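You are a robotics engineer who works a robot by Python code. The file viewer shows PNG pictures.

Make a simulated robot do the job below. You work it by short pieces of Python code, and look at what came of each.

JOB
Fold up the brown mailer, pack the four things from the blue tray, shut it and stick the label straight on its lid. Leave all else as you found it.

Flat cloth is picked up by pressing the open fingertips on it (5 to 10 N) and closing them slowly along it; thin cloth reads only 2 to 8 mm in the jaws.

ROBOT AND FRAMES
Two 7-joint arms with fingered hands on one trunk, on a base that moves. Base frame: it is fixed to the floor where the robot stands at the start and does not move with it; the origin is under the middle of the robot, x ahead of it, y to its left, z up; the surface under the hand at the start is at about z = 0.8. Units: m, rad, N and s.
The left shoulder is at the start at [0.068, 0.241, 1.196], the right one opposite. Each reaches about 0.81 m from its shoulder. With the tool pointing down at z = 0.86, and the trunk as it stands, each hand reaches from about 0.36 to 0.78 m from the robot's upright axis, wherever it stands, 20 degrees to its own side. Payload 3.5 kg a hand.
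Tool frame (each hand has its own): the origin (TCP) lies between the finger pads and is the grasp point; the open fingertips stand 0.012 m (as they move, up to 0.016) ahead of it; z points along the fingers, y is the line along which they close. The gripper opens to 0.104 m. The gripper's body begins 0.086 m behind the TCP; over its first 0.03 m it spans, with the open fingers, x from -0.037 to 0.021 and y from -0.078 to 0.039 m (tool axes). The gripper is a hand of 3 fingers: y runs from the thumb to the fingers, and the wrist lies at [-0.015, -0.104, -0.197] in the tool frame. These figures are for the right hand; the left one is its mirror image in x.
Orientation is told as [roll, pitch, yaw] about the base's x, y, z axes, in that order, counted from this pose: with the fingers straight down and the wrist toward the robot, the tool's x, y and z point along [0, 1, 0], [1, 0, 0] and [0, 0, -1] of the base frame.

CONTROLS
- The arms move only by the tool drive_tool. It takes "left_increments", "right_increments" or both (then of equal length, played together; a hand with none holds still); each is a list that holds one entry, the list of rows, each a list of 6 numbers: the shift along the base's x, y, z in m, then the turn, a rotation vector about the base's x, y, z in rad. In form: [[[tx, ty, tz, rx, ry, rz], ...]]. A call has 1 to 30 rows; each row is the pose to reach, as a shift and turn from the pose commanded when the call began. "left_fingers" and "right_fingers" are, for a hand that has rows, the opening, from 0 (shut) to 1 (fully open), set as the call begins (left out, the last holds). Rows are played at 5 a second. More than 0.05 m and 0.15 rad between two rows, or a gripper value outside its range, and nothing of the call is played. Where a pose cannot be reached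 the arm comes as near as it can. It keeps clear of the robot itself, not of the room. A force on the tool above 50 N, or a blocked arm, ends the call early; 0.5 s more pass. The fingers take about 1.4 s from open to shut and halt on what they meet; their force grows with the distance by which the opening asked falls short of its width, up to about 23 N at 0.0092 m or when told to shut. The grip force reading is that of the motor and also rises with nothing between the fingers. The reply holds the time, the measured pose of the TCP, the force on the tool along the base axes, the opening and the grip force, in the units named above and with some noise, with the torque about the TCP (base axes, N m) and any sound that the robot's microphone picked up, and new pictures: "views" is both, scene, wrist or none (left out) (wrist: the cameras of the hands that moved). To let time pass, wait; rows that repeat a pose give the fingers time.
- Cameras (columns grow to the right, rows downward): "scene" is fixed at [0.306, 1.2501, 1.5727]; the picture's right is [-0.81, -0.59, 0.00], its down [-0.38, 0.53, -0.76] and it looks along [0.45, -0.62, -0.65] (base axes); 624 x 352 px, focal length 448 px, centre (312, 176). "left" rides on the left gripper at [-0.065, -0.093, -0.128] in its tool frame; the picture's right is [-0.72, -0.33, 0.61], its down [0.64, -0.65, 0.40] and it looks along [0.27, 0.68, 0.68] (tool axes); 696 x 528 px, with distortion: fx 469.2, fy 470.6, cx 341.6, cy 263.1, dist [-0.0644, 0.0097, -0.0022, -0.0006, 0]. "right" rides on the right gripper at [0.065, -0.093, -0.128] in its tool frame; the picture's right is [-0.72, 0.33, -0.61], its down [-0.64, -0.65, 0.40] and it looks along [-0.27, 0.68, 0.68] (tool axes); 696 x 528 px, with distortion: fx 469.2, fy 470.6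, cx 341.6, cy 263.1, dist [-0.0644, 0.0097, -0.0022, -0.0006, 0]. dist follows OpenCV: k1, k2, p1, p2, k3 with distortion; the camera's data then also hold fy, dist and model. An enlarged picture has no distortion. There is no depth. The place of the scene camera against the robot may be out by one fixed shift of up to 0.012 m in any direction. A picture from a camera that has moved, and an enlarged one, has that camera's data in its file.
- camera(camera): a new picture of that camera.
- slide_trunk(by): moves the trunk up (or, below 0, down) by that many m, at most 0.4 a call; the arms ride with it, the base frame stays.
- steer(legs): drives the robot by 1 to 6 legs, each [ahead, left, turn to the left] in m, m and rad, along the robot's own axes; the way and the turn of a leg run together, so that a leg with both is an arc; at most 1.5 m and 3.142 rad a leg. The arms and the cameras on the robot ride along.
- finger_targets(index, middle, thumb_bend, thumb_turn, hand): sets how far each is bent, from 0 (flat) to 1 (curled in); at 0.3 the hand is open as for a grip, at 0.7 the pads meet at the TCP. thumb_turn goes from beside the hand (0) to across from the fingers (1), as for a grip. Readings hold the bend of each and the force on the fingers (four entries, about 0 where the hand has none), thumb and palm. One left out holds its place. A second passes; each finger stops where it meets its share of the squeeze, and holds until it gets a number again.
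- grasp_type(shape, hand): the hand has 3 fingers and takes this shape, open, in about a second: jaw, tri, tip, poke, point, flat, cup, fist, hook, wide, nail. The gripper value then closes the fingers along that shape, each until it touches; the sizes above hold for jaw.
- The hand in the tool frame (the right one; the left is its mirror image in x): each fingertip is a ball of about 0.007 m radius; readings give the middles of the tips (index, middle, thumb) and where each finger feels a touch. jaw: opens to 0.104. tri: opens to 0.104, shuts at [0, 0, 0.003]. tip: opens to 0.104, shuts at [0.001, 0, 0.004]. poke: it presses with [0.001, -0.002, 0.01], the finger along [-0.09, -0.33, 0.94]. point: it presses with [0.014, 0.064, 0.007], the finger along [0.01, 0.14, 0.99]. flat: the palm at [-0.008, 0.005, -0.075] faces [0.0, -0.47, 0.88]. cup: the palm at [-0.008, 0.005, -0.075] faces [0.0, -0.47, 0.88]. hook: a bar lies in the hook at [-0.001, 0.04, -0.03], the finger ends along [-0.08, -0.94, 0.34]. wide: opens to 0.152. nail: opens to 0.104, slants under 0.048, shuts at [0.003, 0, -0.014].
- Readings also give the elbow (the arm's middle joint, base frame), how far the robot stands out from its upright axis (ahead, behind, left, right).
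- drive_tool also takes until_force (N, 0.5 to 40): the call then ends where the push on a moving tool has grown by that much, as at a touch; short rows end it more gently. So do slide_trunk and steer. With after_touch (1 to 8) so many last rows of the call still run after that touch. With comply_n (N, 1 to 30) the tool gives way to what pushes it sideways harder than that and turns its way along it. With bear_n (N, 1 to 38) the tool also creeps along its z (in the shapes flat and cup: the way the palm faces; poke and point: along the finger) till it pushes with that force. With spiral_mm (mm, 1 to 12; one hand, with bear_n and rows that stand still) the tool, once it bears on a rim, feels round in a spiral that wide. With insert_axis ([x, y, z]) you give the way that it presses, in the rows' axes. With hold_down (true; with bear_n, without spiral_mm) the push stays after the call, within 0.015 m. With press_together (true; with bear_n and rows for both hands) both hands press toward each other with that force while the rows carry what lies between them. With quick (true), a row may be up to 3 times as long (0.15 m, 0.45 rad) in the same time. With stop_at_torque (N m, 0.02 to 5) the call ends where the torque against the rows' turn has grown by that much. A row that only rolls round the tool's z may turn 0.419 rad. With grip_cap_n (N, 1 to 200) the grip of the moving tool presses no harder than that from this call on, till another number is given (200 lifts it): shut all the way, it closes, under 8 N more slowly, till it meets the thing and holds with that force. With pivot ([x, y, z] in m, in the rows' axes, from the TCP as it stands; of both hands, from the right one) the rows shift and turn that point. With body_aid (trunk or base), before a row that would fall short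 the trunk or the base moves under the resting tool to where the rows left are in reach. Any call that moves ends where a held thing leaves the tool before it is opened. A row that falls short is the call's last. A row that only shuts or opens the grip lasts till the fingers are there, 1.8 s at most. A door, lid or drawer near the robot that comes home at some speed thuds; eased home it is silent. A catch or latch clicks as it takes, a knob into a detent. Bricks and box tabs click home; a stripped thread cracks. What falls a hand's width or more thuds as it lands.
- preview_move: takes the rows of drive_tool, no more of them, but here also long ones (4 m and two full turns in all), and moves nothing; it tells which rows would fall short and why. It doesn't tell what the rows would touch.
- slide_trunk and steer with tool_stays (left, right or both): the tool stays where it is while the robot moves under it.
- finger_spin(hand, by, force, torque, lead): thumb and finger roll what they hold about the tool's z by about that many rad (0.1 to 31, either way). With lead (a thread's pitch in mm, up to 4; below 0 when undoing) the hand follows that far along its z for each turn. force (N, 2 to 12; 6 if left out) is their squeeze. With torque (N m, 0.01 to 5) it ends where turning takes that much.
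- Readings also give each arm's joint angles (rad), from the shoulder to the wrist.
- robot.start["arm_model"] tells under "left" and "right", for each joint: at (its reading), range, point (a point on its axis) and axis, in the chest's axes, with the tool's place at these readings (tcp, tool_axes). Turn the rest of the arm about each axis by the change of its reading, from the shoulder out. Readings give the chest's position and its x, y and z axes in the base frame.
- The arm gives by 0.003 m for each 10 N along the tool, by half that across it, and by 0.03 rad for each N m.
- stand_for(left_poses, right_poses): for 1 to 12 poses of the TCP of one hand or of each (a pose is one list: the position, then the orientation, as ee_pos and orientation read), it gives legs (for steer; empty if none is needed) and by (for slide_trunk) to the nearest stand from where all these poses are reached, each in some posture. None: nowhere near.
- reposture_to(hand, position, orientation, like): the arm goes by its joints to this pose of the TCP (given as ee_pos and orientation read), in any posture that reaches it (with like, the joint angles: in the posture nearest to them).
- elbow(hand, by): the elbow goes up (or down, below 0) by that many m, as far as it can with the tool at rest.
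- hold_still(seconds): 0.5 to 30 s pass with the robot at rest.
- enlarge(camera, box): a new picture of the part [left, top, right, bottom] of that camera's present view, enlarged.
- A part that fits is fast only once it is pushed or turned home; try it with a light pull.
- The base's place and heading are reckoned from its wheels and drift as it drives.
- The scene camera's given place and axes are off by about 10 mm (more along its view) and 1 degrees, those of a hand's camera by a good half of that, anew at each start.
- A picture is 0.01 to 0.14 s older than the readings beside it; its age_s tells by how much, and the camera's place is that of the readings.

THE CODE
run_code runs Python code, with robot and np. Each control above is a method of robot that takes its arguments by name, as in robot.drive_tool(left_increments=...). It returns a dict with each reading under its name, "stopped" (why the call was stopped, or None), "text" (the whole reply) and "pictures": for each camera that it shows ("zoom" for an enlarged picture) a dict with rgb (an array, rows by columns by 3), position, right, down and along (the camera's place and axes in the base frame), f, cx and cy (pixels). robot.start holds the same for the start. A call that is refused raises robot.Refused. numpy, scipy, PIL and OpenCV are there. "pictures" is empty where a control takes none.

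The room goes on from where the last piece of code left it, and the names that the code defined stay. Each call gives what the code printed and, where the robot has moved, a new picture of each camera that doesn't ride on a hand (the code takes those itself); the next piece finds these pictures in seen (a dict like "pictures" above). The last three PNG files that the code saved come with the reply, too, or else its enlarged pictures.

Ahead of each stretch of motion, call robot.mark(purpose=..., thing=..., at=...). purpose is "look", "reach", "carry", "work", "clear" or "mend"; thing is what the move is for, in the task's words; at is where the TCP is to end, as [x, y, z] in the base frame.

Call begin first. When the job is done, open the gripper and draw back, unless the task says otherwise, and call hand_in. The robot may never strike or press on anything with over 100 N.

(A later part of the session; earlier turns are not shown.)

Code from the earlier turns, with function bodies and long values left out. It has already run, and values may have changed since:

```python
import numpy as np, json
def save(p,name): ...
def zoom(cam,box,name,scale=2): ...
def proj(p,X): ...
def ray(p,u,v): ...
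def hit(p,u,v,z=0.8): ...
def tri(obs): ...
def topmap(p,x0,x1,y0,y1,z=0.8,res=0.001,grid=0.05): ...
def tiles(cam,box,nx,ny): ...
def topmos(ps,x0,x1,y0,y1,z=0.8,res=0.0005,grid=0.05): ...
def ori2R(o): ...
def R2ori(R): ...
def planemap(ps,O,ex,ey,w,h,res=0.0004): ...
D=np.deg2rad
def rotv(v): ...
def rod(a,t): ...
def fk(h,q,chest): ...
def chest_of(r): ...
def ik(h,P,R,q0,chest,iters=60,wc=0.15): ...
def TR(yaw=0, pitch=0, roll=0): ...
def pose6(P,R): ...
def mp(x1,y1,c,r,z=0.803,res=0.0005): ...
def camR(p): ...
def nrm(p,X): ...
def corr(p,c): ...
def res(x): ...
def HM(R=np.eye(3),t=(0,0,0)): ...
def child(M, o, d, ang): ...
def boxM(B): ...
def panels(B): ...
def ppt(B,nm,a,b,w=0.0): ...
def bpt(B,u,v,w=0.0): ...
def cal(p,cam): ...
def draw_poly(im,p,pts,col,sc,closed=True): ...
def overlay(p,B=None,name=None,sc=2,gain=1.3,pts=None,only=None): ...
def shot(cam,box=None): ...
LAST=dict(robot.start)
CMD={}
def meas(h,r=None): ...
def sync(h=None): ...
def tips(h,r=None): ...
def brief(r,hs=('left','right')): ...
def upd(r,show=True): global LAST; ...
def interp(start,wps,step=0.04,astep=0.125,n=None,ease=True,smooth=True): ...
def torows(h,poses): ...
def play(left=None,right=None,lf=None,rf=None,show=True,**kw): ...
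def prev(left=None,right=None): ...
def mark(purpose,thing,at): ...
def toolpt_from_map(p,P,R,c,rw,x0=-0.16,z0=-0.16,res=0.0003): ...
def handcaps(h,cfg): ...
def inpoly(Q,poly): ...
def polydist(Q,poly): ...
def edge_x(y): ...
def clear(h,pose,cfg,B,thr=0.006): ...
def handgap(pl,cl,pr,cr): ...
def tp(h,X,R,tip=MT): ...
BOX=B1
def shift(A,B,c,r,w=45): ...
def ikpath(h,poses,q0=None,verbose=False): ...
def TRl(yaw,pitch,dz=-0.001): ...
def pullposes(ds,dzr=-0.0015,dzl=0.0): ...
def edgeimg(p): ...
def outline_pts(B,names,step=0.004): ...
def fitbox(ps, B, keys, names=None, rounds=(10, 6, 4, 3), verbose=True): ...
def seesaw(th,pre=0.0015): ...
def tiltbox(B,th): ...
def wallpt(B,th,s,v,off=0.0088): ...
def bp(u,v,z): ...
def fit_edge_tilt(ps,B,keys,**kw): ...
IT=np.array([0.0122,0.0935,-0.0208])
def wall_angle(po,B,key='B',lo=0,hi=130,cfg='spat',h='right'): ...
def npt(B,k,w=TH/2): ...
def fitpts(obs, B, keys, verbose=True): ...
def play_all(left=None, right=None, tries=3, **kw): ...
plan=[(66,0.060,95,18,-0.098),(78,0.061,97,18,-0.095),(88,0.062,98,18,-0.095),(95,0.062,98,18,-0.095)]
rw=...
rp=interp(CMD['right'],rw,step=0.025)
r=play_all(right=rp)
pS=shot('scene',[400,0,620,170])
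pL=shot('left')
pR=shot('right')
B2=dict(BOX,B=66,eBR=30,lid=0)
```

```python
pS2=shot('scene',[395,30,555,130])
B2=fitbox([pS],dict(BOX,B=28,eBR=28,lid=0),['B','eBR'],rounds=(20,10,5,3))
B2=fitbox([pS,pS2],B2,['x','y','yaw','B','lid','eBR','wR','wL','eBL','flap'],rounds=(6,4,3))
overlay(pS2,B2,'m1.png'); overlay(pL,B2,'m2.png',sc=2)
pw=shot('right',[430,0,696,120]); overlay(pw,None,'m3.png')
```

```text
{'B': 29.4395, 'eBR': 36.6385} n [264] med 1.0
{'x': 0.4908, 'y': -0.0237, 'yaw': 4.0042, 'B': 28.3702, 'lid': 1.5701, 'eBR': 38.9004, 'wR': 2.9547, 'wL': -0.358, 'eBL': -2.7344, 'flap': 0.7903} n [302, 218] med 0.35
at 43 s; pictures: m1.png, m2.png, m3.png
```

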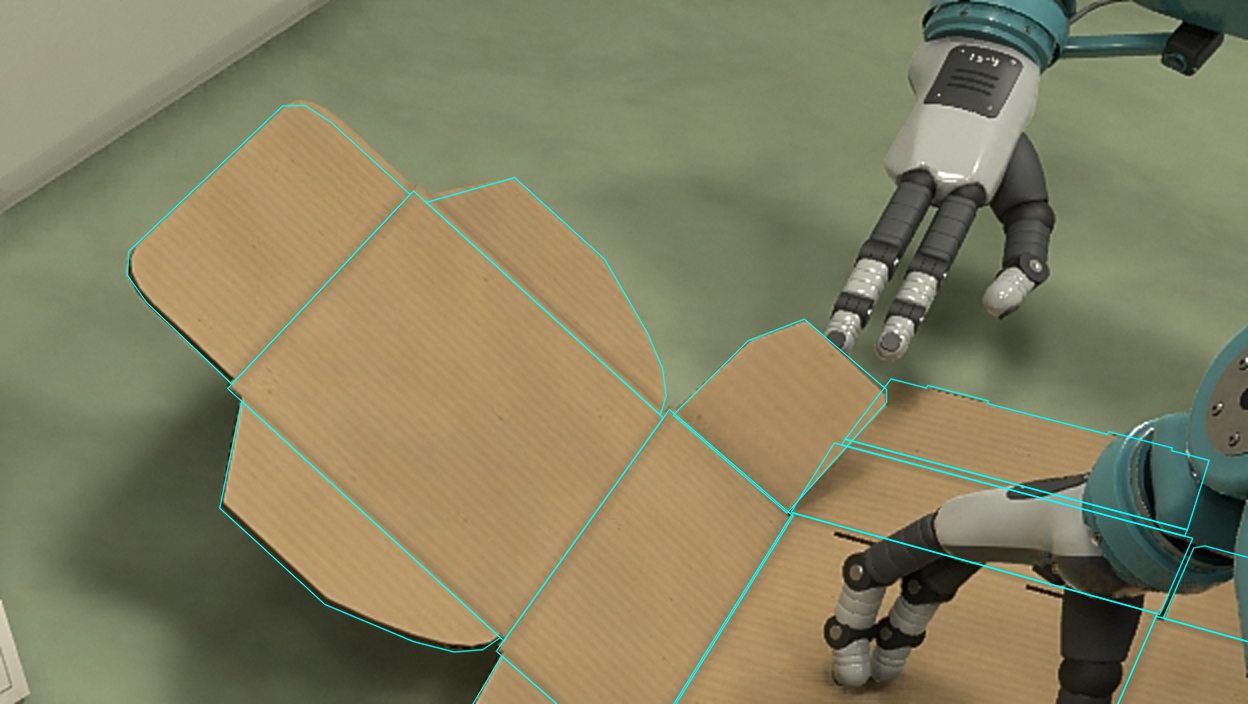

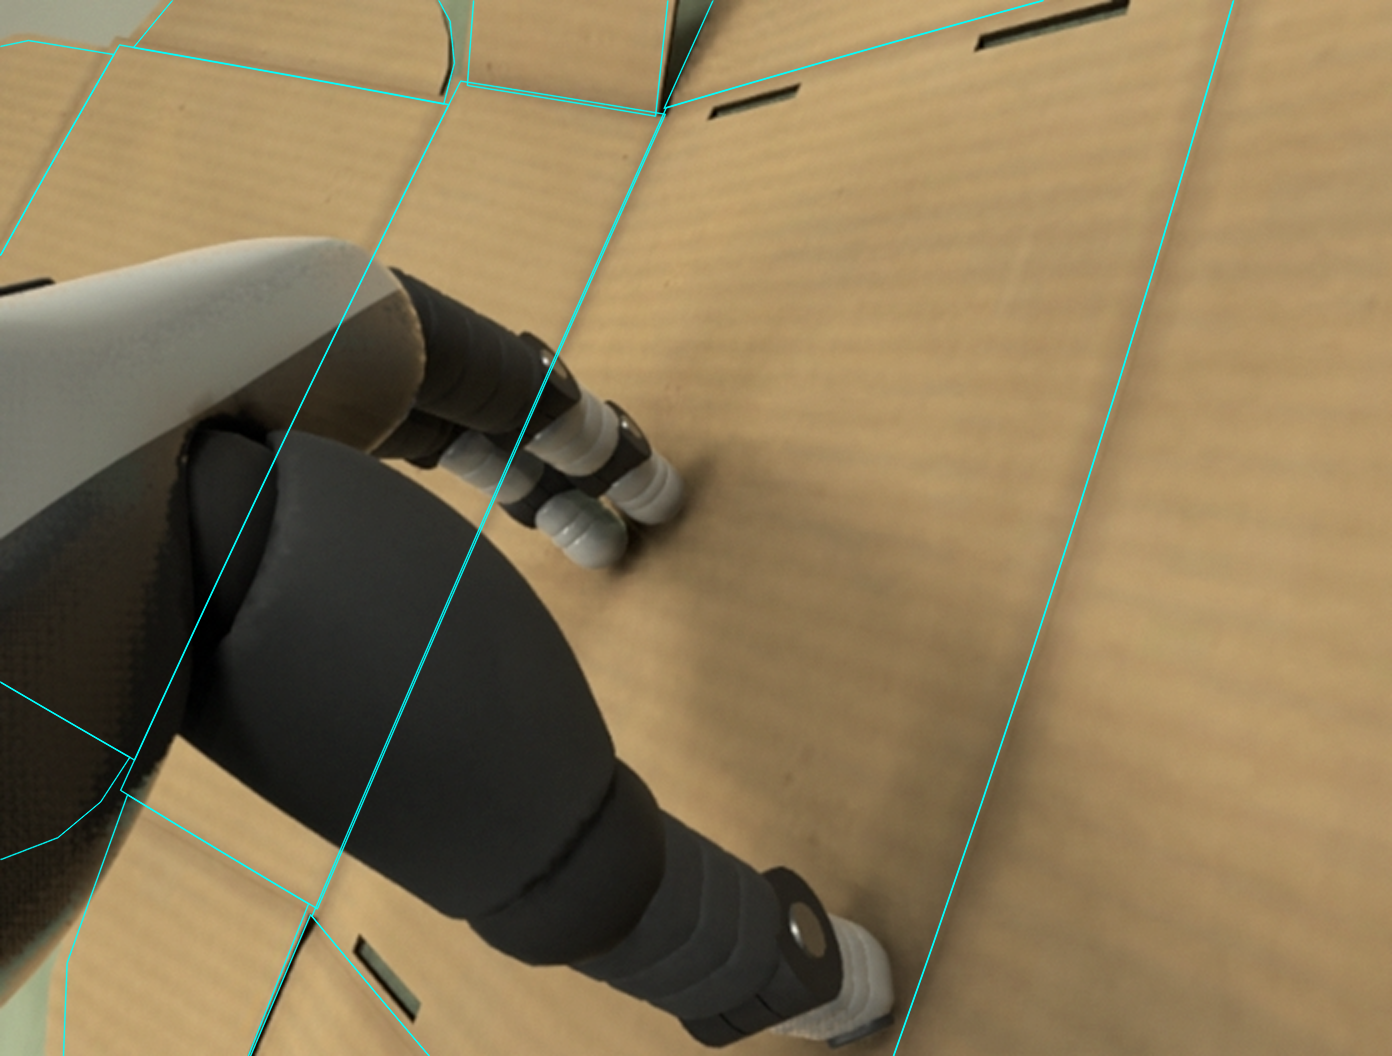

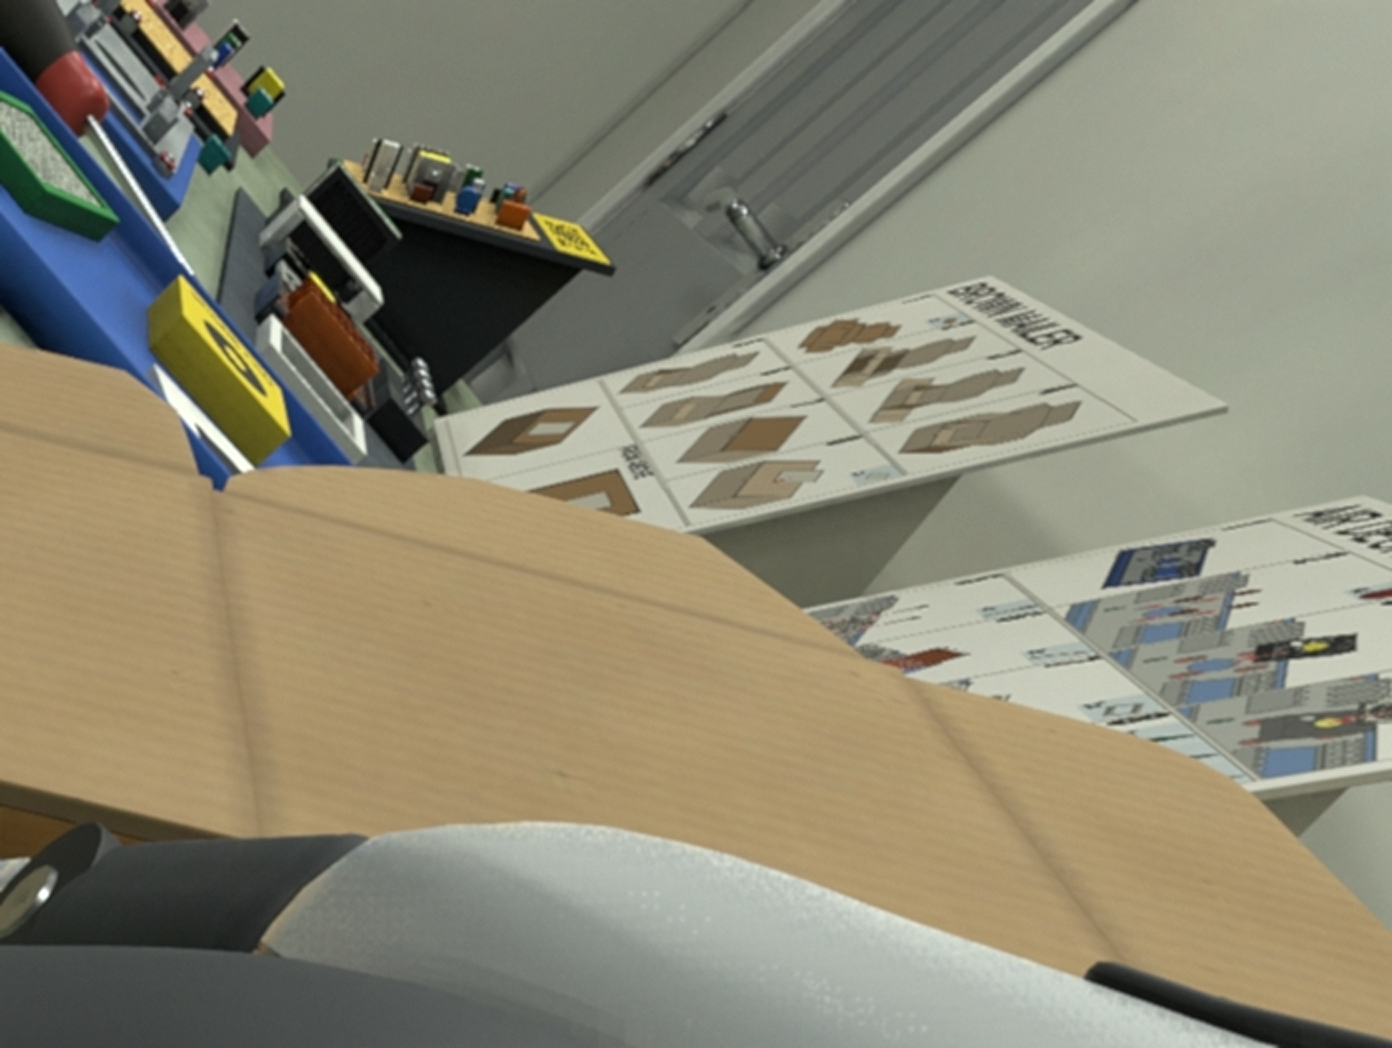

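```python
BOX.update(x=0.4905,y=-0.023,yaw=4.0,B=28.5,lid=1,eBR=39)
U=boxM(BOX)[:3,0]; V=boxM(BOX)[:3,1]
sync('left'); Pc,Rc=CMD['left']
IT=np.array([0.0118,0.0930,-0.0202]); MT=np.array([-0.0112,0.1055,-0.0190])
Rq=TRl(88,6)
X0=bp(0.095,-0.245,0.8035)
rw=[tp('right',bp(0.094,-0.243,0.825),TRl(89,7),IT),tp('right',X0,Rq,IT)]
rp=interp(CMD['right'],rw,step=0.015)
Ud=np.array([np.cos(D(0.5)),np.sin(D(0.5)),0])
rp+=interp(rp[-1],[tp('right',X0-Ud*0.050+[0,-0.002,-0.001],TRl(85,6),IT)],step=0.011)
# left: lift, shut, hover where it will hold the squared blank
Bn=dict(BOX,x=0.4815,y=-0.022,yaw=-2.4)
RL=TR(-35,0,0); PL=bpt(Bn,0.030,0.02)
lp=interp(CMD['left'],[(Pc+[0.003,0,0.018],Rc),(PL+[0,0,0.028],RL)],n=8)
print(len(rp),ikpath('right',rp),clear('left',lp[-1],0.0,Bn,0.02))
mark('mend','brown mailer',rp[-1][0])
r=play(left=lp[:2],right=rp[:2],show=False)
r=play(left=lp[2:],right=rp[2:],lf=0.0); print(tips('right'),r['left_fingertips'])
pS=shot('scene',[400,30,620,190]); pL=shot('left'); pR=shot('right')
B2=fitbox([pS],Bn,['x','y','yaw','B'],rounds=(15,8,4,3))
overlay(pS,B2,'m1.png'); overlay(pL,B2,'m2.png',sc=1); overlay(pR,B2,'m3.png',sc=1)
```

```text
11 ('err 0.0000 margin 0.32 elbow z 1.006', array([ 0.64,  0.74, -0.45,  1.14,  1.59, -1.39, -1.59])) ['base/middle2+ 16', 'TABLE/middle2 19']
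t 46.7 stopped: None []
  extra: ['left_touch: [[-0.009, 0.0105, 0.0117], -, -]', 'right_touch: [[0.0097, 0.0939, -0.0167], [-0.0127, 0.1058, -0.0138], -]', "left joints allow a turn about the tool's z of: [3.316, -1.222]", "right joints allow a turn about the tool's z of: [2.443, -1.571]"]
  left [0.5076, -0.0048, 0.8152] [ -0.5   2.5 -35.8] F [2.3, -1.5, 5.2] T [-0.08, -0.04, 0.03] w 0.0201 g 0.1 ff [5.0, 0.1, 0.0, 0.0, 0.0, 0.0]
  right [0.5601, -0.3505, 0.7736] [-2.1 -6.6 85.1] F [2.8, -0.3, 5.9] T [0.44, 0.01, -0.23] w 0.0515 g 2.3 ff [3.0, 2.0, 0.1, 0.0, 0.1, 0.1]
[[ 0.5579 -0.2588  0.806 ]
 [ 0.5802 -0.2485  0.806 ]
 [ 0.5183 -0.3113  0.8165]] [[-0.006, 0.0113, 0.004], [0.0115, 0.0169, 0.003], [-0.0002, -0.0211, 0.0031]]
{'x': 0.4823, 'y': -0.0122, 'yaw': -1.7484, 'B': 28.1878} n [347] med 0.62
at 47 s; pictures: scene, m1.png, m2.png, m3.png
```

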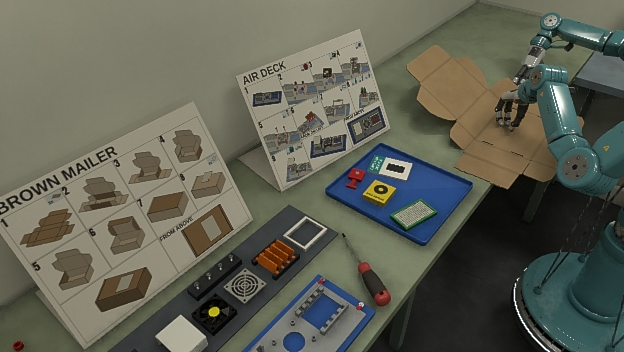

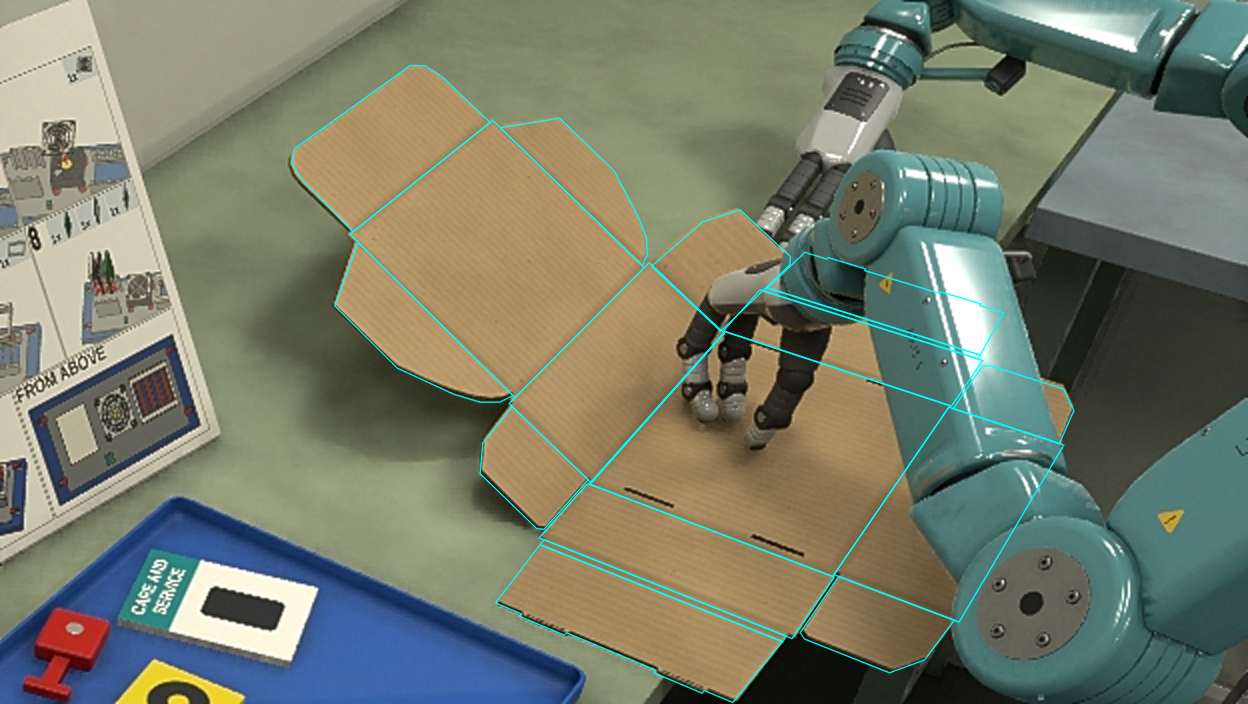

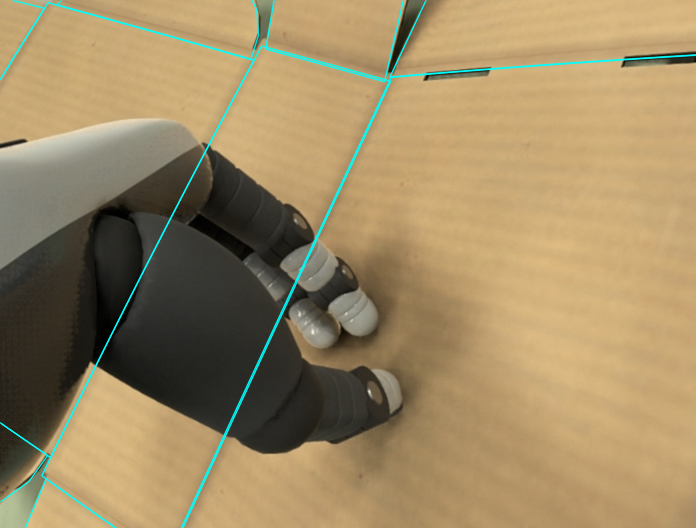

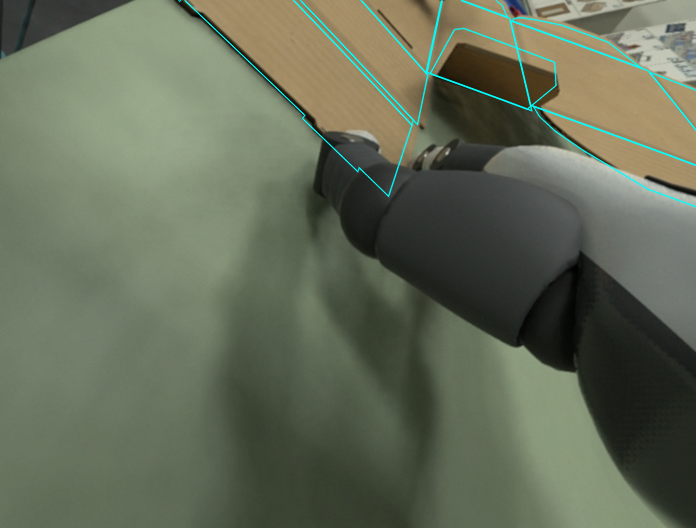

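```python
import re,ast
def sync_cmd(h):
    # commanded position from a zero-row preview; orientation from the reading less the arm's give
    t=robot.preview_move(**{h+'_increments':[[[0,0,0,0,0,0]]]})['text']
    T=np.array(ast.literal_eval(t.split('(base frame): ')[1].split('\n')[0]))
    P,R=meas(h); Rc=rotv(-0.036*np.array(LAST[h+'_wrist_torque']))@R
    CMD[h]=((T-np.array(LAST[h+'_fingertips'])@Rc.T).mean(0),Rc); return CMD[h][0]-P
print(CMD['left'][0],sync_cmd('left'),CMD['left'][0],np.rad2deg(R2ori(CMD['left'][1])))
BOX.update(x=0.4823,y=-0.0130,yaw=-1.75,B=28.2)
U=boxM(BOX)[:3,0]; V=boxM(BOX)[:3,1]
def fpt(th,s,v,off=0.006): return ppt(dict(BOX,F=th),'F',s,-v,-off)
LH=(bpt(BOX,0.030,0.012)+[0,0,0.012],TR(-35,0,0))
for th,s,yaw,pit,v in [(-12,0.060,50,10,-0.055),(0,0.060,50,12,-0.055),(20,0.060,50,12,-0.055),(45,0.060,50,10,-0.055),(70,0.06,50,5,-0.055),(90,0.06,52,0,-0.055),(120,0.06,58,-5,-0.06),(150,0.06,65,-10,-0.065),(170,0.06,70,-10,-0.065)]:
    po=tp('right',fpt(th,s,v),TR(yaw,pit),MT); Bx=dict(BOX,F=th)
    print(th,np.round(fpt(th,s,v),3),clear('right',po,'spat',Bx,0.008),clear('left',LH,0.0,Bx,0.008),ikpath('right',[po]*4),handgap(LH,0.0,po,'spat'))
```

```text
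[ 0.5123 -0.0033  0.829 ] [-0.0001  0.0023 -0.0034] [ 0.5075 -0.0025  0.8118] [ -0.3727   2.6844 -35.8106]
-12 [ 0.343 -0.064  0.783] ['F/middle2- -7'] ['base/middle2+ -0', 'TABLE/middle2 3'] ('err 0.0000 margin 0.17 elbow z 0.986', array([-0.75,  0.19, -0.2 ,  2.34,  0.57, -0.81, -0.87])) (np.float64(0.152), 'cam', 'middle1')
0 [ 0.341 -0.064  0.795] ['F/middle2+ -7'] ['base/middle2+ -0', 'TABLE/middle2 3'] ('err 0.0000 margin 0.15 elbow z 0.992', array([-0.78,  0.19, -0.18,  2.36,  0.62, -0.79, -0.92])) (np.float64(0.143), 'cam', 'middle2')
20 [ 0.342 -0.064  0.816] ['F/middle1+ -7'] ['base/middle2+ -0', 'TABLE/middle2 3'] ('err 0.0000 margin 0.07 elbow z 0.995', array([-0.79,  0.2 , -0.18,  2.44,  0.58, -0.84, -0.86])) (np.float64(0.125), 'cam', 'middle2')
45 [ 0.354 -0.064  0.839] ['F/middle1- -4'] ['base/middle2+ -0', 'TABLE/middle2 3'] ('err 0.0165 margin 0.00 elbow z 0.983', array([-0.73,  0.23, -0.21,  2.51,  0.48, -0.98, -0.7 ])) (np.float64(0.102), 'cam', 'middle2')
70 [ 0.375 -0.065  0.855] ['F/middle2- -3'] ['base/middle2+ -0', 'TABLE/middle2 3'] ('err 0.0607 margin 0.00 elbow z 0.952', array([-0.55,  0.29, -0.29,  2.51,  0.35, -1.24, -0.45])) (np.float64(0.084), 'cam', 'middle2')
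90 [ 0.395 -0.065  0.861] ['F/middle2- -3'] ['base/middle2+ -0', 'TABLE/middle2 3'] ('err 0.0581 margin 0.00 elbow z 0.922', array([-0.29,  0.39, -0.38,  2.51,  0.38, -1.47, -0.26])) (np.float64(0.076), 'cam', 'middle1')
120 [ 0.425 -0.071  0.856] ['F/middle2- -2'] ['base/middle2+ -0', 'TABLE/middle2 3'] ('err 0.0010 margin 0.00 elbow z 0.914', array([ 0.06,  0.56, -0.47,  2.51,  0.61, -1.55, -0.13])) (np.float64(0.081), 'cam', 'index1')
150 [ 0.449 -0.077  0.836] ['F/middle2- -2'] ['base/middle2+ -0', 'TABLE/middle2 3'] ('err 0.0000 margin 0.17 elbow z 0.922', array([ 0.28,  0.62, -0.56,  2.34,  0.78, -1.56, -0.19])) (np.float64(0.08), 'thumb1', 'middle2')
170 [ 0.458 -0.077  0.817] ['F/middle2- -2'] ['base/middle2+ -0', 'TABLE/middle2 3'] ('err 0.0000 margin 0.28 elbow z 0.923', array([ 0.29,  0.59, -0.54,  2.23,  0.82, -1.52, -0.36])) (np.float64(0.073), 'index2', 'middle2')
at 47 s; pictures: scene
```

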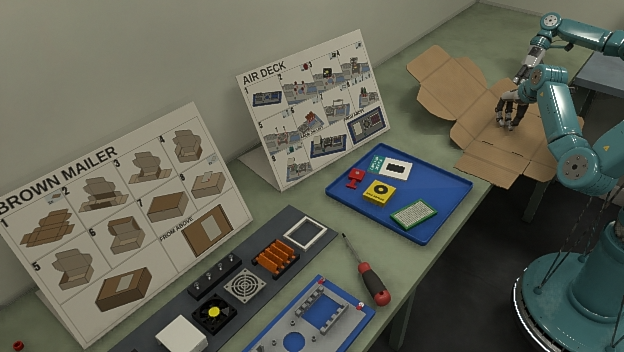

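```python
planF=[(-10,0.062,60,20,-0.045),(0,0.062,60,20,-0.045),(20,0.062,60,21,-0.045),(45,0.062,60,22,-0.045),(70,0.062,60,21,-0.045),(90,0.062,60,18,-0.048),(120,0.062,62,8,-0.055),(150,0.062,66,-3,-0.062),(170,0.062,68,-8,-0.065)]
for th,s,yaw,pit,v in planF:
    po=tp('right',fpt(th,s,v,0.0075),TR(yaw,pit),MT); t=wall_angle(po,BOX,'F',-30,min(179,th+30)); Bx=dict(BOX,F=t)
    print(th,t,np.round(fpt(th,s,v),3),clear('right',po,'spat',Bx,0.012),ikpath('right',[po]*4),handgap(LH,0.0,po,'spat'))
```

```text
-10 7.0 [ 0.341 -0.054  0.784] ['F/middle0- 0'] ('err 0.0000 margin 0.35 elbow z 0.965', array([-0.65,  0.21, -0.1 ,  2.16,  1.07, -0.85, -1.34])) (np.float64(0.151), 'cam', 'middle2')
0 13.0 [ 0.339 -0.054  0.795] ['F/middle1- 1'] ('err 0.0000 margin 0.31 elbow z 0.969', array([-0.67,  0.21, -0.1 ,  2.2 ,  1.05, -0.86, -1.31])) (np.float64(0.142), 'cam', 'middle2')
20 27.0 [ 0.341 -0.054  0.817] ['F/middle1- 1'] ('err 0.0000 margin 0.24 elbow z 0.972', array([-0.69,  0.21, -0.08,  2.27,  1.04, -0.89, -1.27])) (np.float64(0.123), 'cam', 'middle2')
45 47.0 [ 0.353 -0.054  0.841] ['F/middle2- 0'] ('err 0.0000 margin 0.18 elbow z 0.967', array([-0.66,  0.22, -0.07,  2.33,  1.03, -0.93, -1.19])) (np.float64(0.098), 'cam', 'middle2')
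70 72.0 [ 0.374 -0.055  0.857] ['F/middle2- 1'] ('err 0.0000 margin 0.13 elbow z 0.953', array([-0.58,  0.24, -0.07,  2.39,  0.96, -1.01, -1.05])) (np.float64(0.078), 'cam', 'middle2')
90 91.0 [ 0.395 -0.058  0.863] ['F/middle2- 0'] ('err 0.0000 margin 0.10 elbow z 0.939', array([-0.48,  0.27, -0.09,  2.42,  0.88, -1.09, -0.89])) (np.float64(0.073), 'cam', 'middle2')
120 121.0 [ 0.426 -0.066  0.858] ['F/middle2- 1'] ('err 0.0000 margin 0.09 elbow z 0.918', array([-0.21,  0.41, -0.2 ,  2.42,  0.77, -1.31, -0.58])) (np.float64(0.078), 'thumb0', 'middle2')
150 151.0 [ 0.451 -0.074  0.837] ['F/middle2- 1'] ('err 0.0000 margin 0.19 elbow z 0.917', array([ 0.11,  0.55, -0.39,  2.32,  0.79, -1.46, -0.39])) (np.float64(0.077), 'thumb1', 'middle2')
170 171.0 [ 0.46  -0.077  0.818] ['base/middle2+ 11', 'F/middle2- 1'] ('err 0.0000 margin 0.27 elbow z 0.920', array([ 0.23,  0.57, -0.49,  2.24,  0.8 , -1.5 , -0.38])) (np.float64(0.072), 'index2', 'middle2')
at 47 s; pictures: none, as the robot has not moved
```

```python
sync_cmd('right')
PRc,RRc=CMD['right']
rw=[(PRc+[0.003,-0.003,0.02],RRc),tp('right',[0.46,-0.22,0.86],TR(76,12)),tp('right',[0.33,-0.12,0.845],TR(65,18)),tp('right',[0.303,-0.085,0.80],TR(60,20)),tp('right',[0.312,-0.072,0.772],TR(60,20)),tp('right',[0.339,-0.054,0.770],TR(60,20))]
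rp=interp(CMD['right'],rw)
print(len(rp),ikpath('right',rp),[clear('right',p,'spat',BOX,0.008) for p in rp])
prev(right=rp)
rwF=[tp('right',fpt(th,s,v,0.0075),TR(yaw,pit),MT) for th,s,yaw,pit,v in planF]
prev(right=rp[::2]+[rp[-1]]+rwF)
```

```text
14 ('err 0.0000 margin 0.14 elbow z 0.966', array([-0.63,  0.28, -0.16,  2.1 ,  1.1 , -0.75, -1.34])) [[], [], [], [], [], [], [], [], [], [], [], [], [], ['F/middle0- 5']]
every row is in reach
right fingertips at the last pose, as now bent (base frame): [[0.315, -0.055, 0.768], [0.34, -0.054, 0.77], [0.257, -0.086, 0.766]]
every row is in reach
right fingertips at the last pose, as now bent (base frame): [[0.437, -0.08, 0.824], [0.461, -0.076, 0.82], [0.385, -0.114, 0.849]]
at 47 s; pictures: scene
```

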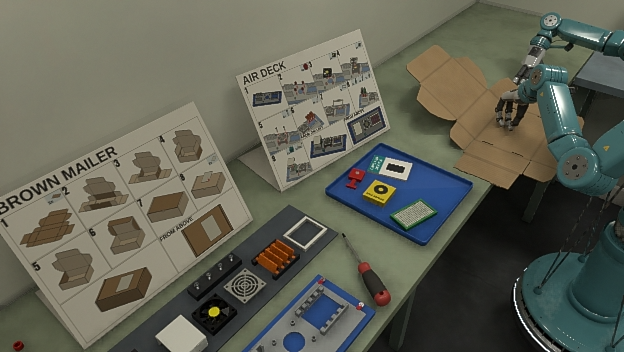

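```python
Pc,Rc=CMD['left']
lp=interp(CMD['left'],[(Pc,TR(-35.8,0.3,0))],n=2,ease=False); lp+=[lp[-1]]*5
mark('work','brown mailer',LAST['left_ee_pos'])
r=play(left=lp,lf=0.0,bear_n=28,hold_down=True); print(r['left_fingertips'])
mark('reach','brown mailer',rp[-1][0])
r=play(right=rp+[rp[-1]]*2); sync('right'); F0=np.array(r['right_mean force'])
rp=interp(CMD['right'],rwF[1:6],step=0.014)
mark('work','brown mailer',rp[-1][0])
r=play_all(right=rp+[rp[-1]]*3); print(tips('right'))
pS=shot('scene',[420,40,624,200]); pL=shot('left'); pR=shot('right')
B2=dict(BOX,F=87)
overlay(pS,B2,'m1.png'); overlay(pL,B2,'m2.png',sc=1); overlay(pR,B2,'m3.png',sc=1)
```

```text
t 48.7 stopped: None [('left_mean force', [-9.62, 5.15, 28.36]), ('right_mean force', [2.65, -0.55, 3.75])]
  extra: ['left_still pressing with: 28', 'left_touch: [-, -, [-0.0011, -0.0058, 0.0078]]', 'right_touch: [[0.0112, 0.0926, -0.0172], [-0.0108, 0.1057, -0.0143], -]', "left joints allow a turn about the tool's z of: [3.491, -1.047]"]
  left [0.5057, -0.0032, 0.8149] [  0.    0.2 -35.9] F [-10.0, 5.6, 28.1] T [0.18, 0.33, -0.01] w 0.0 g 23.3 ff [0.0, 0.0, 0.0, 0.1, 45.0, 0.1]
  right [0.5591, -0.3495, 0.7737] [-2.1 -6.4 85.1] F [2.0, -1.0, 3.3] T [0.36, 0.06, -0.21] w 0.0511 g 2.1 ff [2.9, 1.5, 0.0, 0.0, 0.0, 0.0]
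[[-0.0057, 0.0001, 0.0036], [0.0113, 0.0, 0.0026], [0.002, -0.0056, 0.0024]]
t 52.4 stopped: None [('left_mean force', [-7.95, 4.28, 28.37]), ('right_mean force', [0.08, 0.3, 0.14])]
  extra: ['left_still pressing with: 28', 'left_touch: [-, -, [-0.0014, -0.0048, 0.007]]', "right joints allow a turn about the tool's z of: [0.698, -3.316]"]
  left [0.5086, -0.0047, 0.8131] [ -0.2  -0.3 -36. ] F [-8.4, 4.9, 29.3] T [0.1, 0.29, -0.01] w 0.0 g 23.1 ff [0.0, 0.0, 0.0, 0.1, 47.5, 0.0]
  right [0.2815, -0.1297, 0.7133] [  0.2 -20.1  59.8] F [-0.1, -0.3, -0.5] T [-0.02, 0.0, 0.01] w 0.0495 g 0.0 ff [0.1, 0.0, 0.0, 0.0, 0.0, 0.0]
t 55.1 stopped: None [('left_mean force', [-2.67, 2.36, 26.27]), ('right_mean force', [-3.76, 0.73, -2.15])]
  extra: ['left_still pressing with: 28', 'left_touch: [-, -, [0.0001, -0.0044, 0.0067]]', 'right_touch: [-, [-0.0099, 0.1098, -0.0124], -]', "right joints allow a turn about the tool's z of: [0.524, -3.491]"]
  left [0.5098, -0.0051, 0.813] [ -0.2  -0.7 -35.9] F [-2.1, 2.7, 27.1] T [0.03, 0.15, 0.01] w 0.0 g 23.6 ff [0.0, 0.0, 0.0, 0.0, 40.1, 0.1]
  right [0.3363, -0.1349, 0.8126] [ -0.4 -18.1  61.1] F [-3.3, 0.0, -2.3] T [-0.24, -0.06, 0.35] w 0.0495 g 2.5 ff [0.0, 4.4, 0.0, 0.0, 0.0, 0.1]
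[[ 0.3657 -0.0582  0.8605]
 [ 0.3862 -0.0571  0.8575]
 [ 0.3104 -0.0911  0.8629]]
at 55 s; pictures: scene, m1.png, m2.png, m3.png
```

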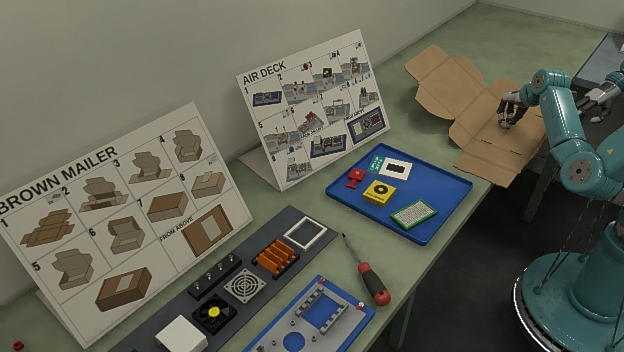

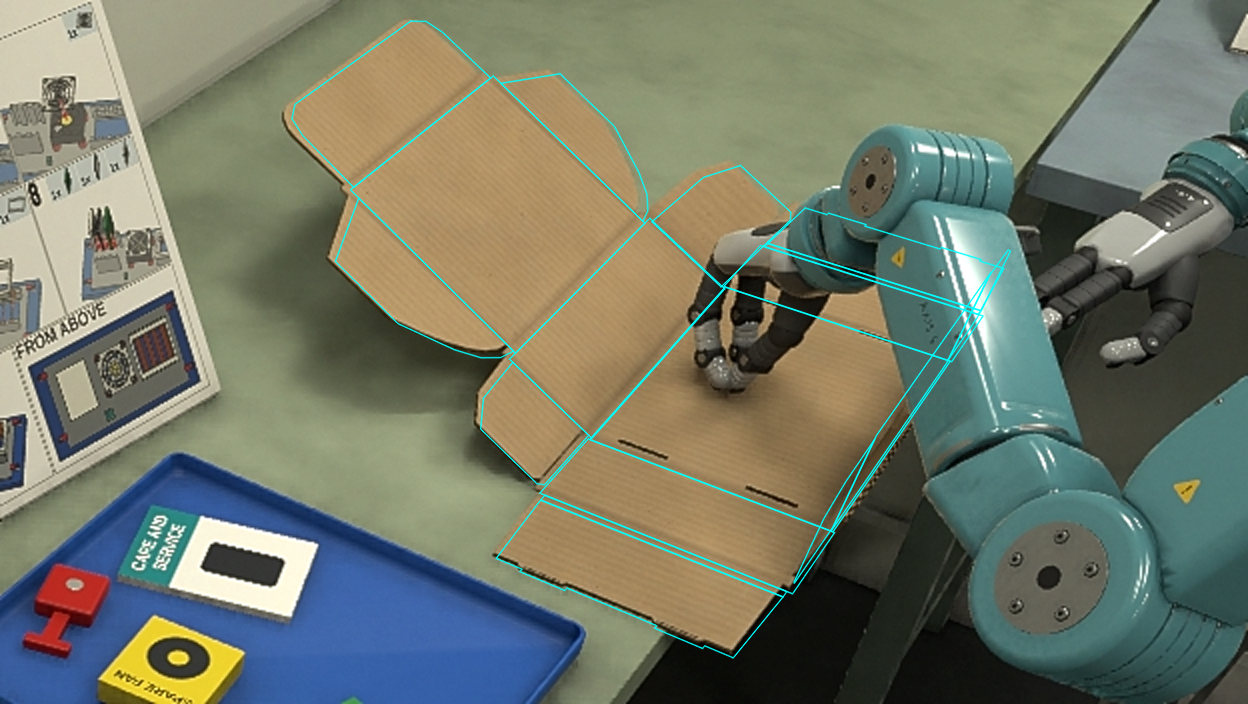

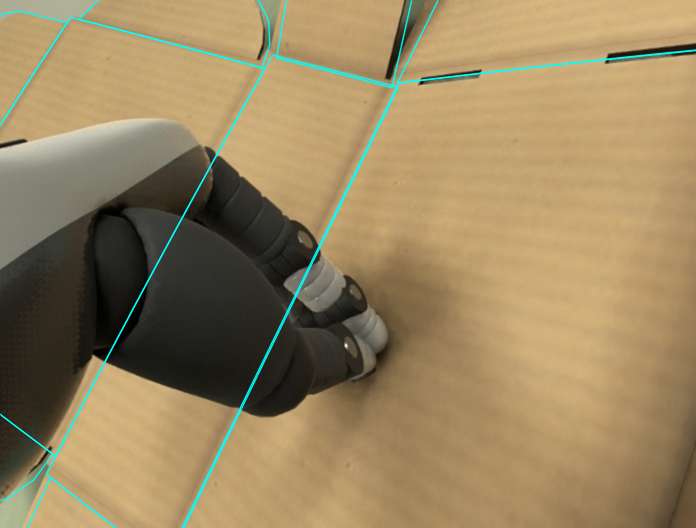

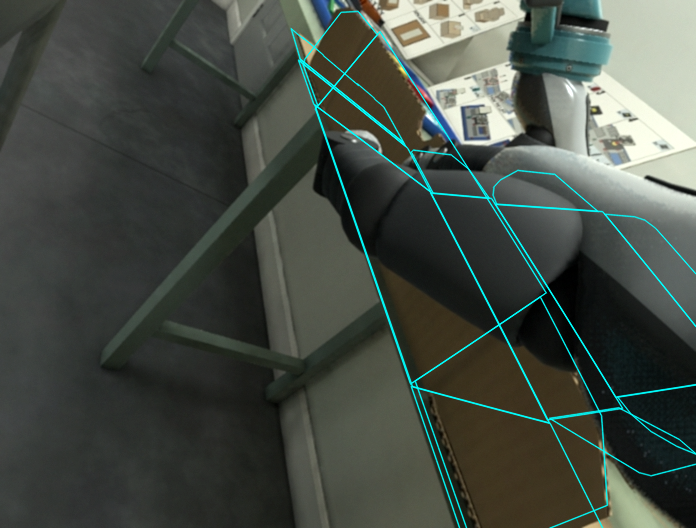

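```python
for i in range(2):
    r=upd(robot.hold_still(seconds=2.5),False); print(r['t'],r['right_mean force'],r['right_finger forces'],r['right_grip_force'],r['right_wrist_torque'],tips('right')[1])
```

```text
57.6 [-3.8, 0.92, -2.26] [0.1, 3.9, 0.0, 0.0, 0.0, 0.0] 1.3 [-0.23, -0.01, 0.36] [ 0.3864 -0.057   0.8571]
60.1 [-3.55, 0.8, -2.23] [0.1, 3.8, 0.0, 0.0, 0.0, 0.0] 2.1 [-0.22, -0.03, 0.34] [ 0.3865 -0.057   0.8572]
at 60 s; pictures: scene
```

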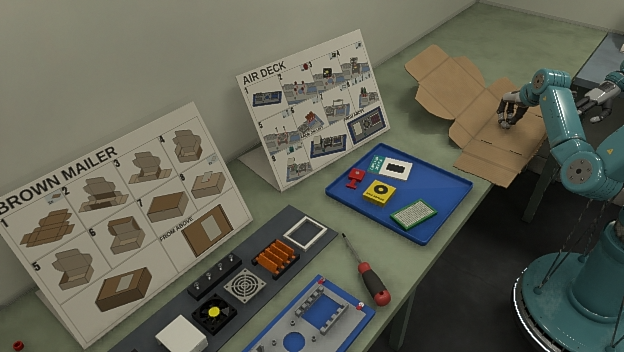

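```python
BOX.update(x=0.4858,y=-0.0145,yaw=-1.4)
U=boxM(BOX)[:3,0]; V=boxM(BOX)[:3,1]
def Fpose(th,off=0.004):
    a=np.array(planF); s,yaw,pit,v=[np.interp(th,a[:,0],a[:,i]) for i in (1,2,3,4)]
    return tp('right',fpt(th,s,v,off),TR(yaw,pit),MT)
def Fangle():
    X=tips('right')[1]; q=np.linalg.inv(boxM(BOX))@np.r_[X,1]; rr=np.hypot(q[0]+0.08,q[2]); return np.rad2deg(np.arctan2(q[2],-(q[0]+0.08))+np.arcsin(0.0085/rr)),rr
print(Fangle())
rp=interp(CMD['right'],[Fpose(t) for t in (105,120,135,150)],step=0.014)
mark('work','brown mailer',rp[-1][0])
r=play_all(right=rp+[rp[-1]]*2); print(Fangle())
pL=shot('left'); overlay(pL,dict(BOX,F=Fangle()[0]),'m2.png',sc=1)
rp=interp(CMD['right'],[Fpose(t,0.007) for t in (135,120,105,95)],step=0.014)
r=play_all(right=rp+[rp[-1]]*2); print(Fangle())
pS=shot('scene',[420,40,624,200]); overlay(pS,dict(BOX,F=Fangle()[0]),'m1.png')
```

```text
(np.float64(80.30951257646052), np.float64(0.05903194385940567))
t 62.0 stopped: None [('left_mean force', [-1.18, 2.61, 26.13]), ('right_mean force', [-5.35, 0.7, 4.78])]
  extra: ['left_still pressing with: 28', 'left_touch: [-, -, [-0.0003, -0.0044, 0.0068]]', 'right_touch: [-, [-0.0071, 0.1117, -0.0204], -]', "right joints allow a turn about the tool's z of: [0.873, -4.189]"]
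  left [0.5098, -0.0051, 0.813] [ -0.1  -0.8 -35.9] F [-2.7, 2.3, 27.7] T [0.02, 0.19, -0.01] w 0.0 g 22.9 ff [0.1, 0.0, 0.0, 0.0, 41.2, 0.1]
  right [0.4021, -0.1667, 0.8272] [-0.2  1.5 67.3] F [-6.1, 0.7, 4.3] T [0.43, -0.33, 0.61] w 0.0495 g 4.0 ff [0.0, 6.8, 0.0, 0.1, 0.0, 0.0]
(np.float64(140.8690915149004), np.float64(0.06222475136042002))
t 63.7 stopped: None [('left_mean force', [-2.18, 2.46, 28.67]), ('right_mean force', [-1.05, -0.12, 0.65])]
  extra: ['left_still pressing with: 28', 'left_touch: [-, -, [0.0008, -0.0046, 0.0067]]', 'right_touch: [-, [-0.0138, 0.1128, -0.0169], -]', "right joints allow a turn about the tool's z of: [0.524, -3.665]"]
  left [0.5098, -0.0052, 0.8129] [ -0.1  -0.7 -36. ] F [-2.2, 2.4, 29.2] T [0.04, 0.13, 0.04] w 0.0 g 23.4 ff [0.1, 0.0, 0.0, 0.0, 41.9, 0.0]
  right [0.3464, -0.1385, 0.8162] [ -0.1 -16.5  60.5] F [-1.1, 0.5, 0.0] T [0.04, -0.05, 0.04] w 0.0497 g 0.4 ff [0.0, 0.9, 0.1, 0.0, 0.0, 0.0]
(np.float64(95.28125494343757), np.float64(0.06259282957948424))
at 64 s; pictures: scene, m2.png, m1.png
```

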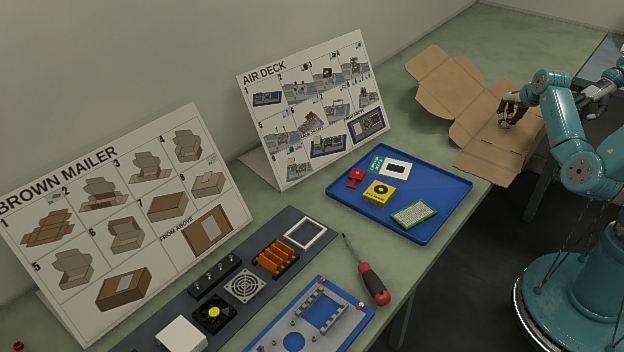

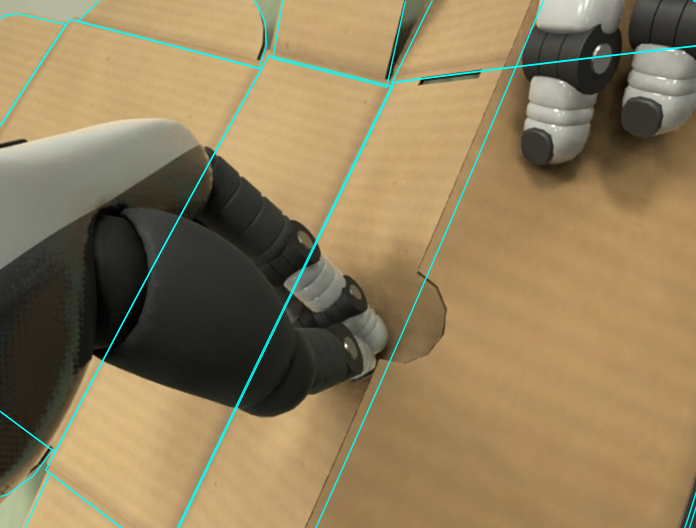

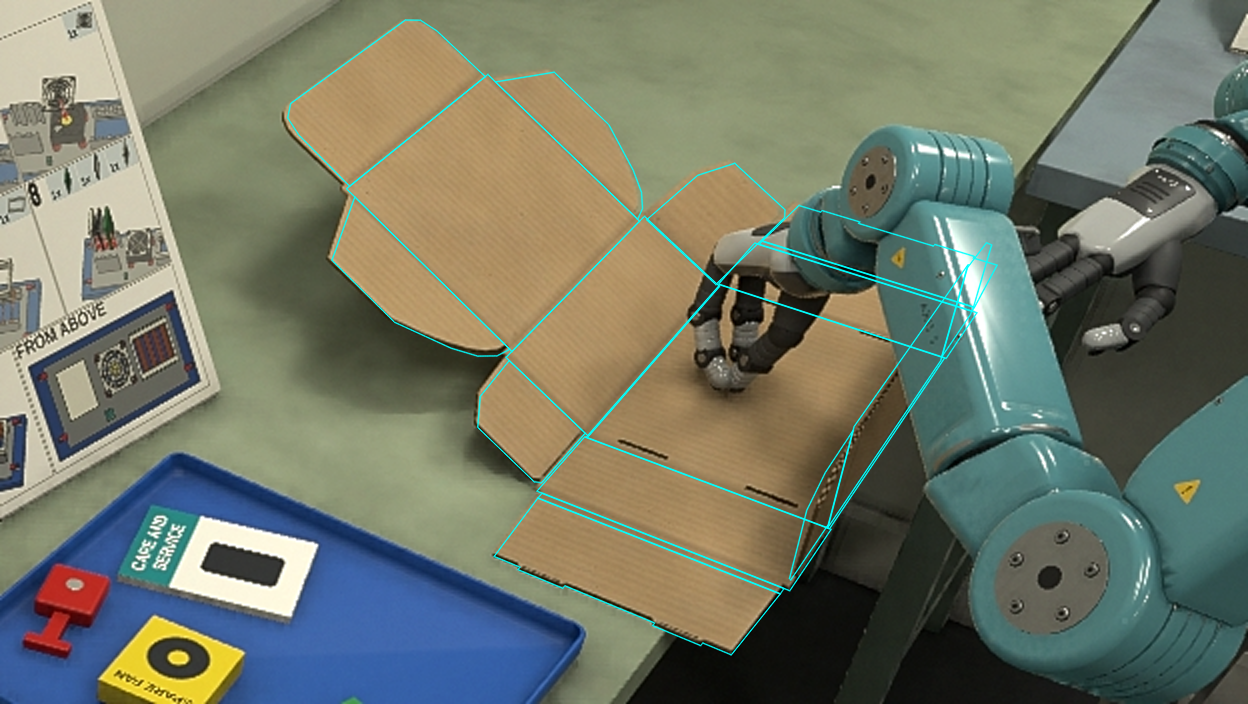

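```python
BOX['F']=86
def mind(W,rad,P,names):
    m=9
    for k in names:
        M,poly=P[k]; Q=(W-M[:3,3])@M[:3,:3]; m=min(m,(polydist(Q,poly)-rad).min())
    return m
PB={t:panels(dict(BOX,B=t,lid=8,eBR=0)) for t in range(110,160,2)}
PF={t:panels(dict(BOX,F=t)) for t in (86,100,115,130)}
def maxB(h,po,cfg):
    nm,X,rad=handcaps(h,cfg); W=X@po[1].T+po[0]
    for t in range(110,160,2):
        if mind(W,rad,PB[t],['B','lid','flap','wL','wR','eBL','eBR'])<0.001: return t-2
    return 160
resu=[]
for cfg in ('spat',0.0):
  nm,X,rad=handcaps('left',cfg)
  for yaw in (0,-20,-40,-60,-75,-90):
    for pit in ((-10,0,8,15) if cfg=='spat' else (15,25,35)):
      for u in (-0.005,0.01,0.025):
        for v in (0.0,0.04,0.08):
            R=TR(yaw,pit); po=tp('left',bpt(BOX,u,v,0.0085),R,MT if cfg=='spat' else np.array([0,-0.007,0.003]))
            W=X@R.T+po[0]
            if mind(W,rad,PF[86],['base','sL','iL'])<-0.002: continue
            fw=[t for t in PF if mind(W,rad,PF[t],['F','eFL','eFR'])>0.001]
            if not fw: continue
            resu.append((maxB('left',po,cfg),cfg,yaw,pit,u,v,fw[0]))
resu.sort(key=lambda a:-a[0])
for a in [a for a in resu if a[6]==86][:25]: print(a)
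print()
for a in [a for a in resu if a[6]>86][:12]: print(a)
```

```text
(132, 'spat', -90, 8, -0.005, 0.08, 86)
(132, 'spat', -90, 8, 0.01, 0.08, 86)
(130, 'spat', -75, 8, 0.025, 0.08, 86)
(126, 'spat', -75, 0, 0.01, 0.08, 86)
(124, 'spat', -90, 0, -0.005, 0.08, 86)
(124, 'spat', -90, 8, -0.005, 0.04, 86)
(122, 'spat', -75, 0, 0.025, 0.08, 86)
(122, 'spat', -90, 8, 0.025, 0.08, 86)
(120, 'spat', -75, 8, 0.025, 0.04, 86)
(120, 'spat', -90, 0, 0.01, 0.08, 86)
(120, 'spat', -90, 8, 0.01, 0.04, 86)
(120, 0.0, -60, 35, -0.005, 0.08, 86)
(118, 0.0, -40, 25, -0.005, 0.0, 86)
(118, 0.0, -40, 25, -0.005, 0.04, 86)
(118, 0.0, -40, 25, -0.005, 0.08, 86)
(116, 0.0, 0, 15, -0.005, 0.0, 86)
(116, 0.0, 0, 15, -0.005, 0.04, 86)
(116, 0.0, 0, 15, -0.005, 0.08, 86)
(116, 0.0, 0, 25, 0.01, 0.0, 86)
(116, 0.0, 0, 25, 0.01, 0.04, 86)
(116, 0.0, 0, 25, 0.01, 0.08, 86)
(116, 0.0, -60, 25, -0.005, 0.0, 86)
(116, 0.0, -60, 25, -0.005, 0.04, 86)
(116, 0.0, -60, 25, -0.005, 0.08, 86)
(116, 0.0, -75, 35, -0.005, 0.0, 86)

(110, 0.0, -75, 35, 0.01, 0.0, 100)
(110, 0.0, -75, 35, 0.01, 0.04, 100)
(110, 0.0, -75, 35, 0.01, 0.08, 100)
(108, 0.0, -75, 25, 0.01, 0.0, 100)
(108, 0.0, -75, 25, 0.025, 0.0, 115)
(108, 0.0, -75, 35, 0.025, 0.0, 115)
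(108, 0.0, -75, 35, 0.025, 0.04, 115)
(108, 0.0, -75, 35, 0.025, 0.08, 115)
(108, 0.0, -90, 35, -0.005, 0.0, 130)
(108, 0.0, -90, 35, -0.005, 0.04, 115)
(108, 0.0, -90, 35, 0.01, 0.0, 130)
at 64 s; pictures: none, as the robot has not moved
```

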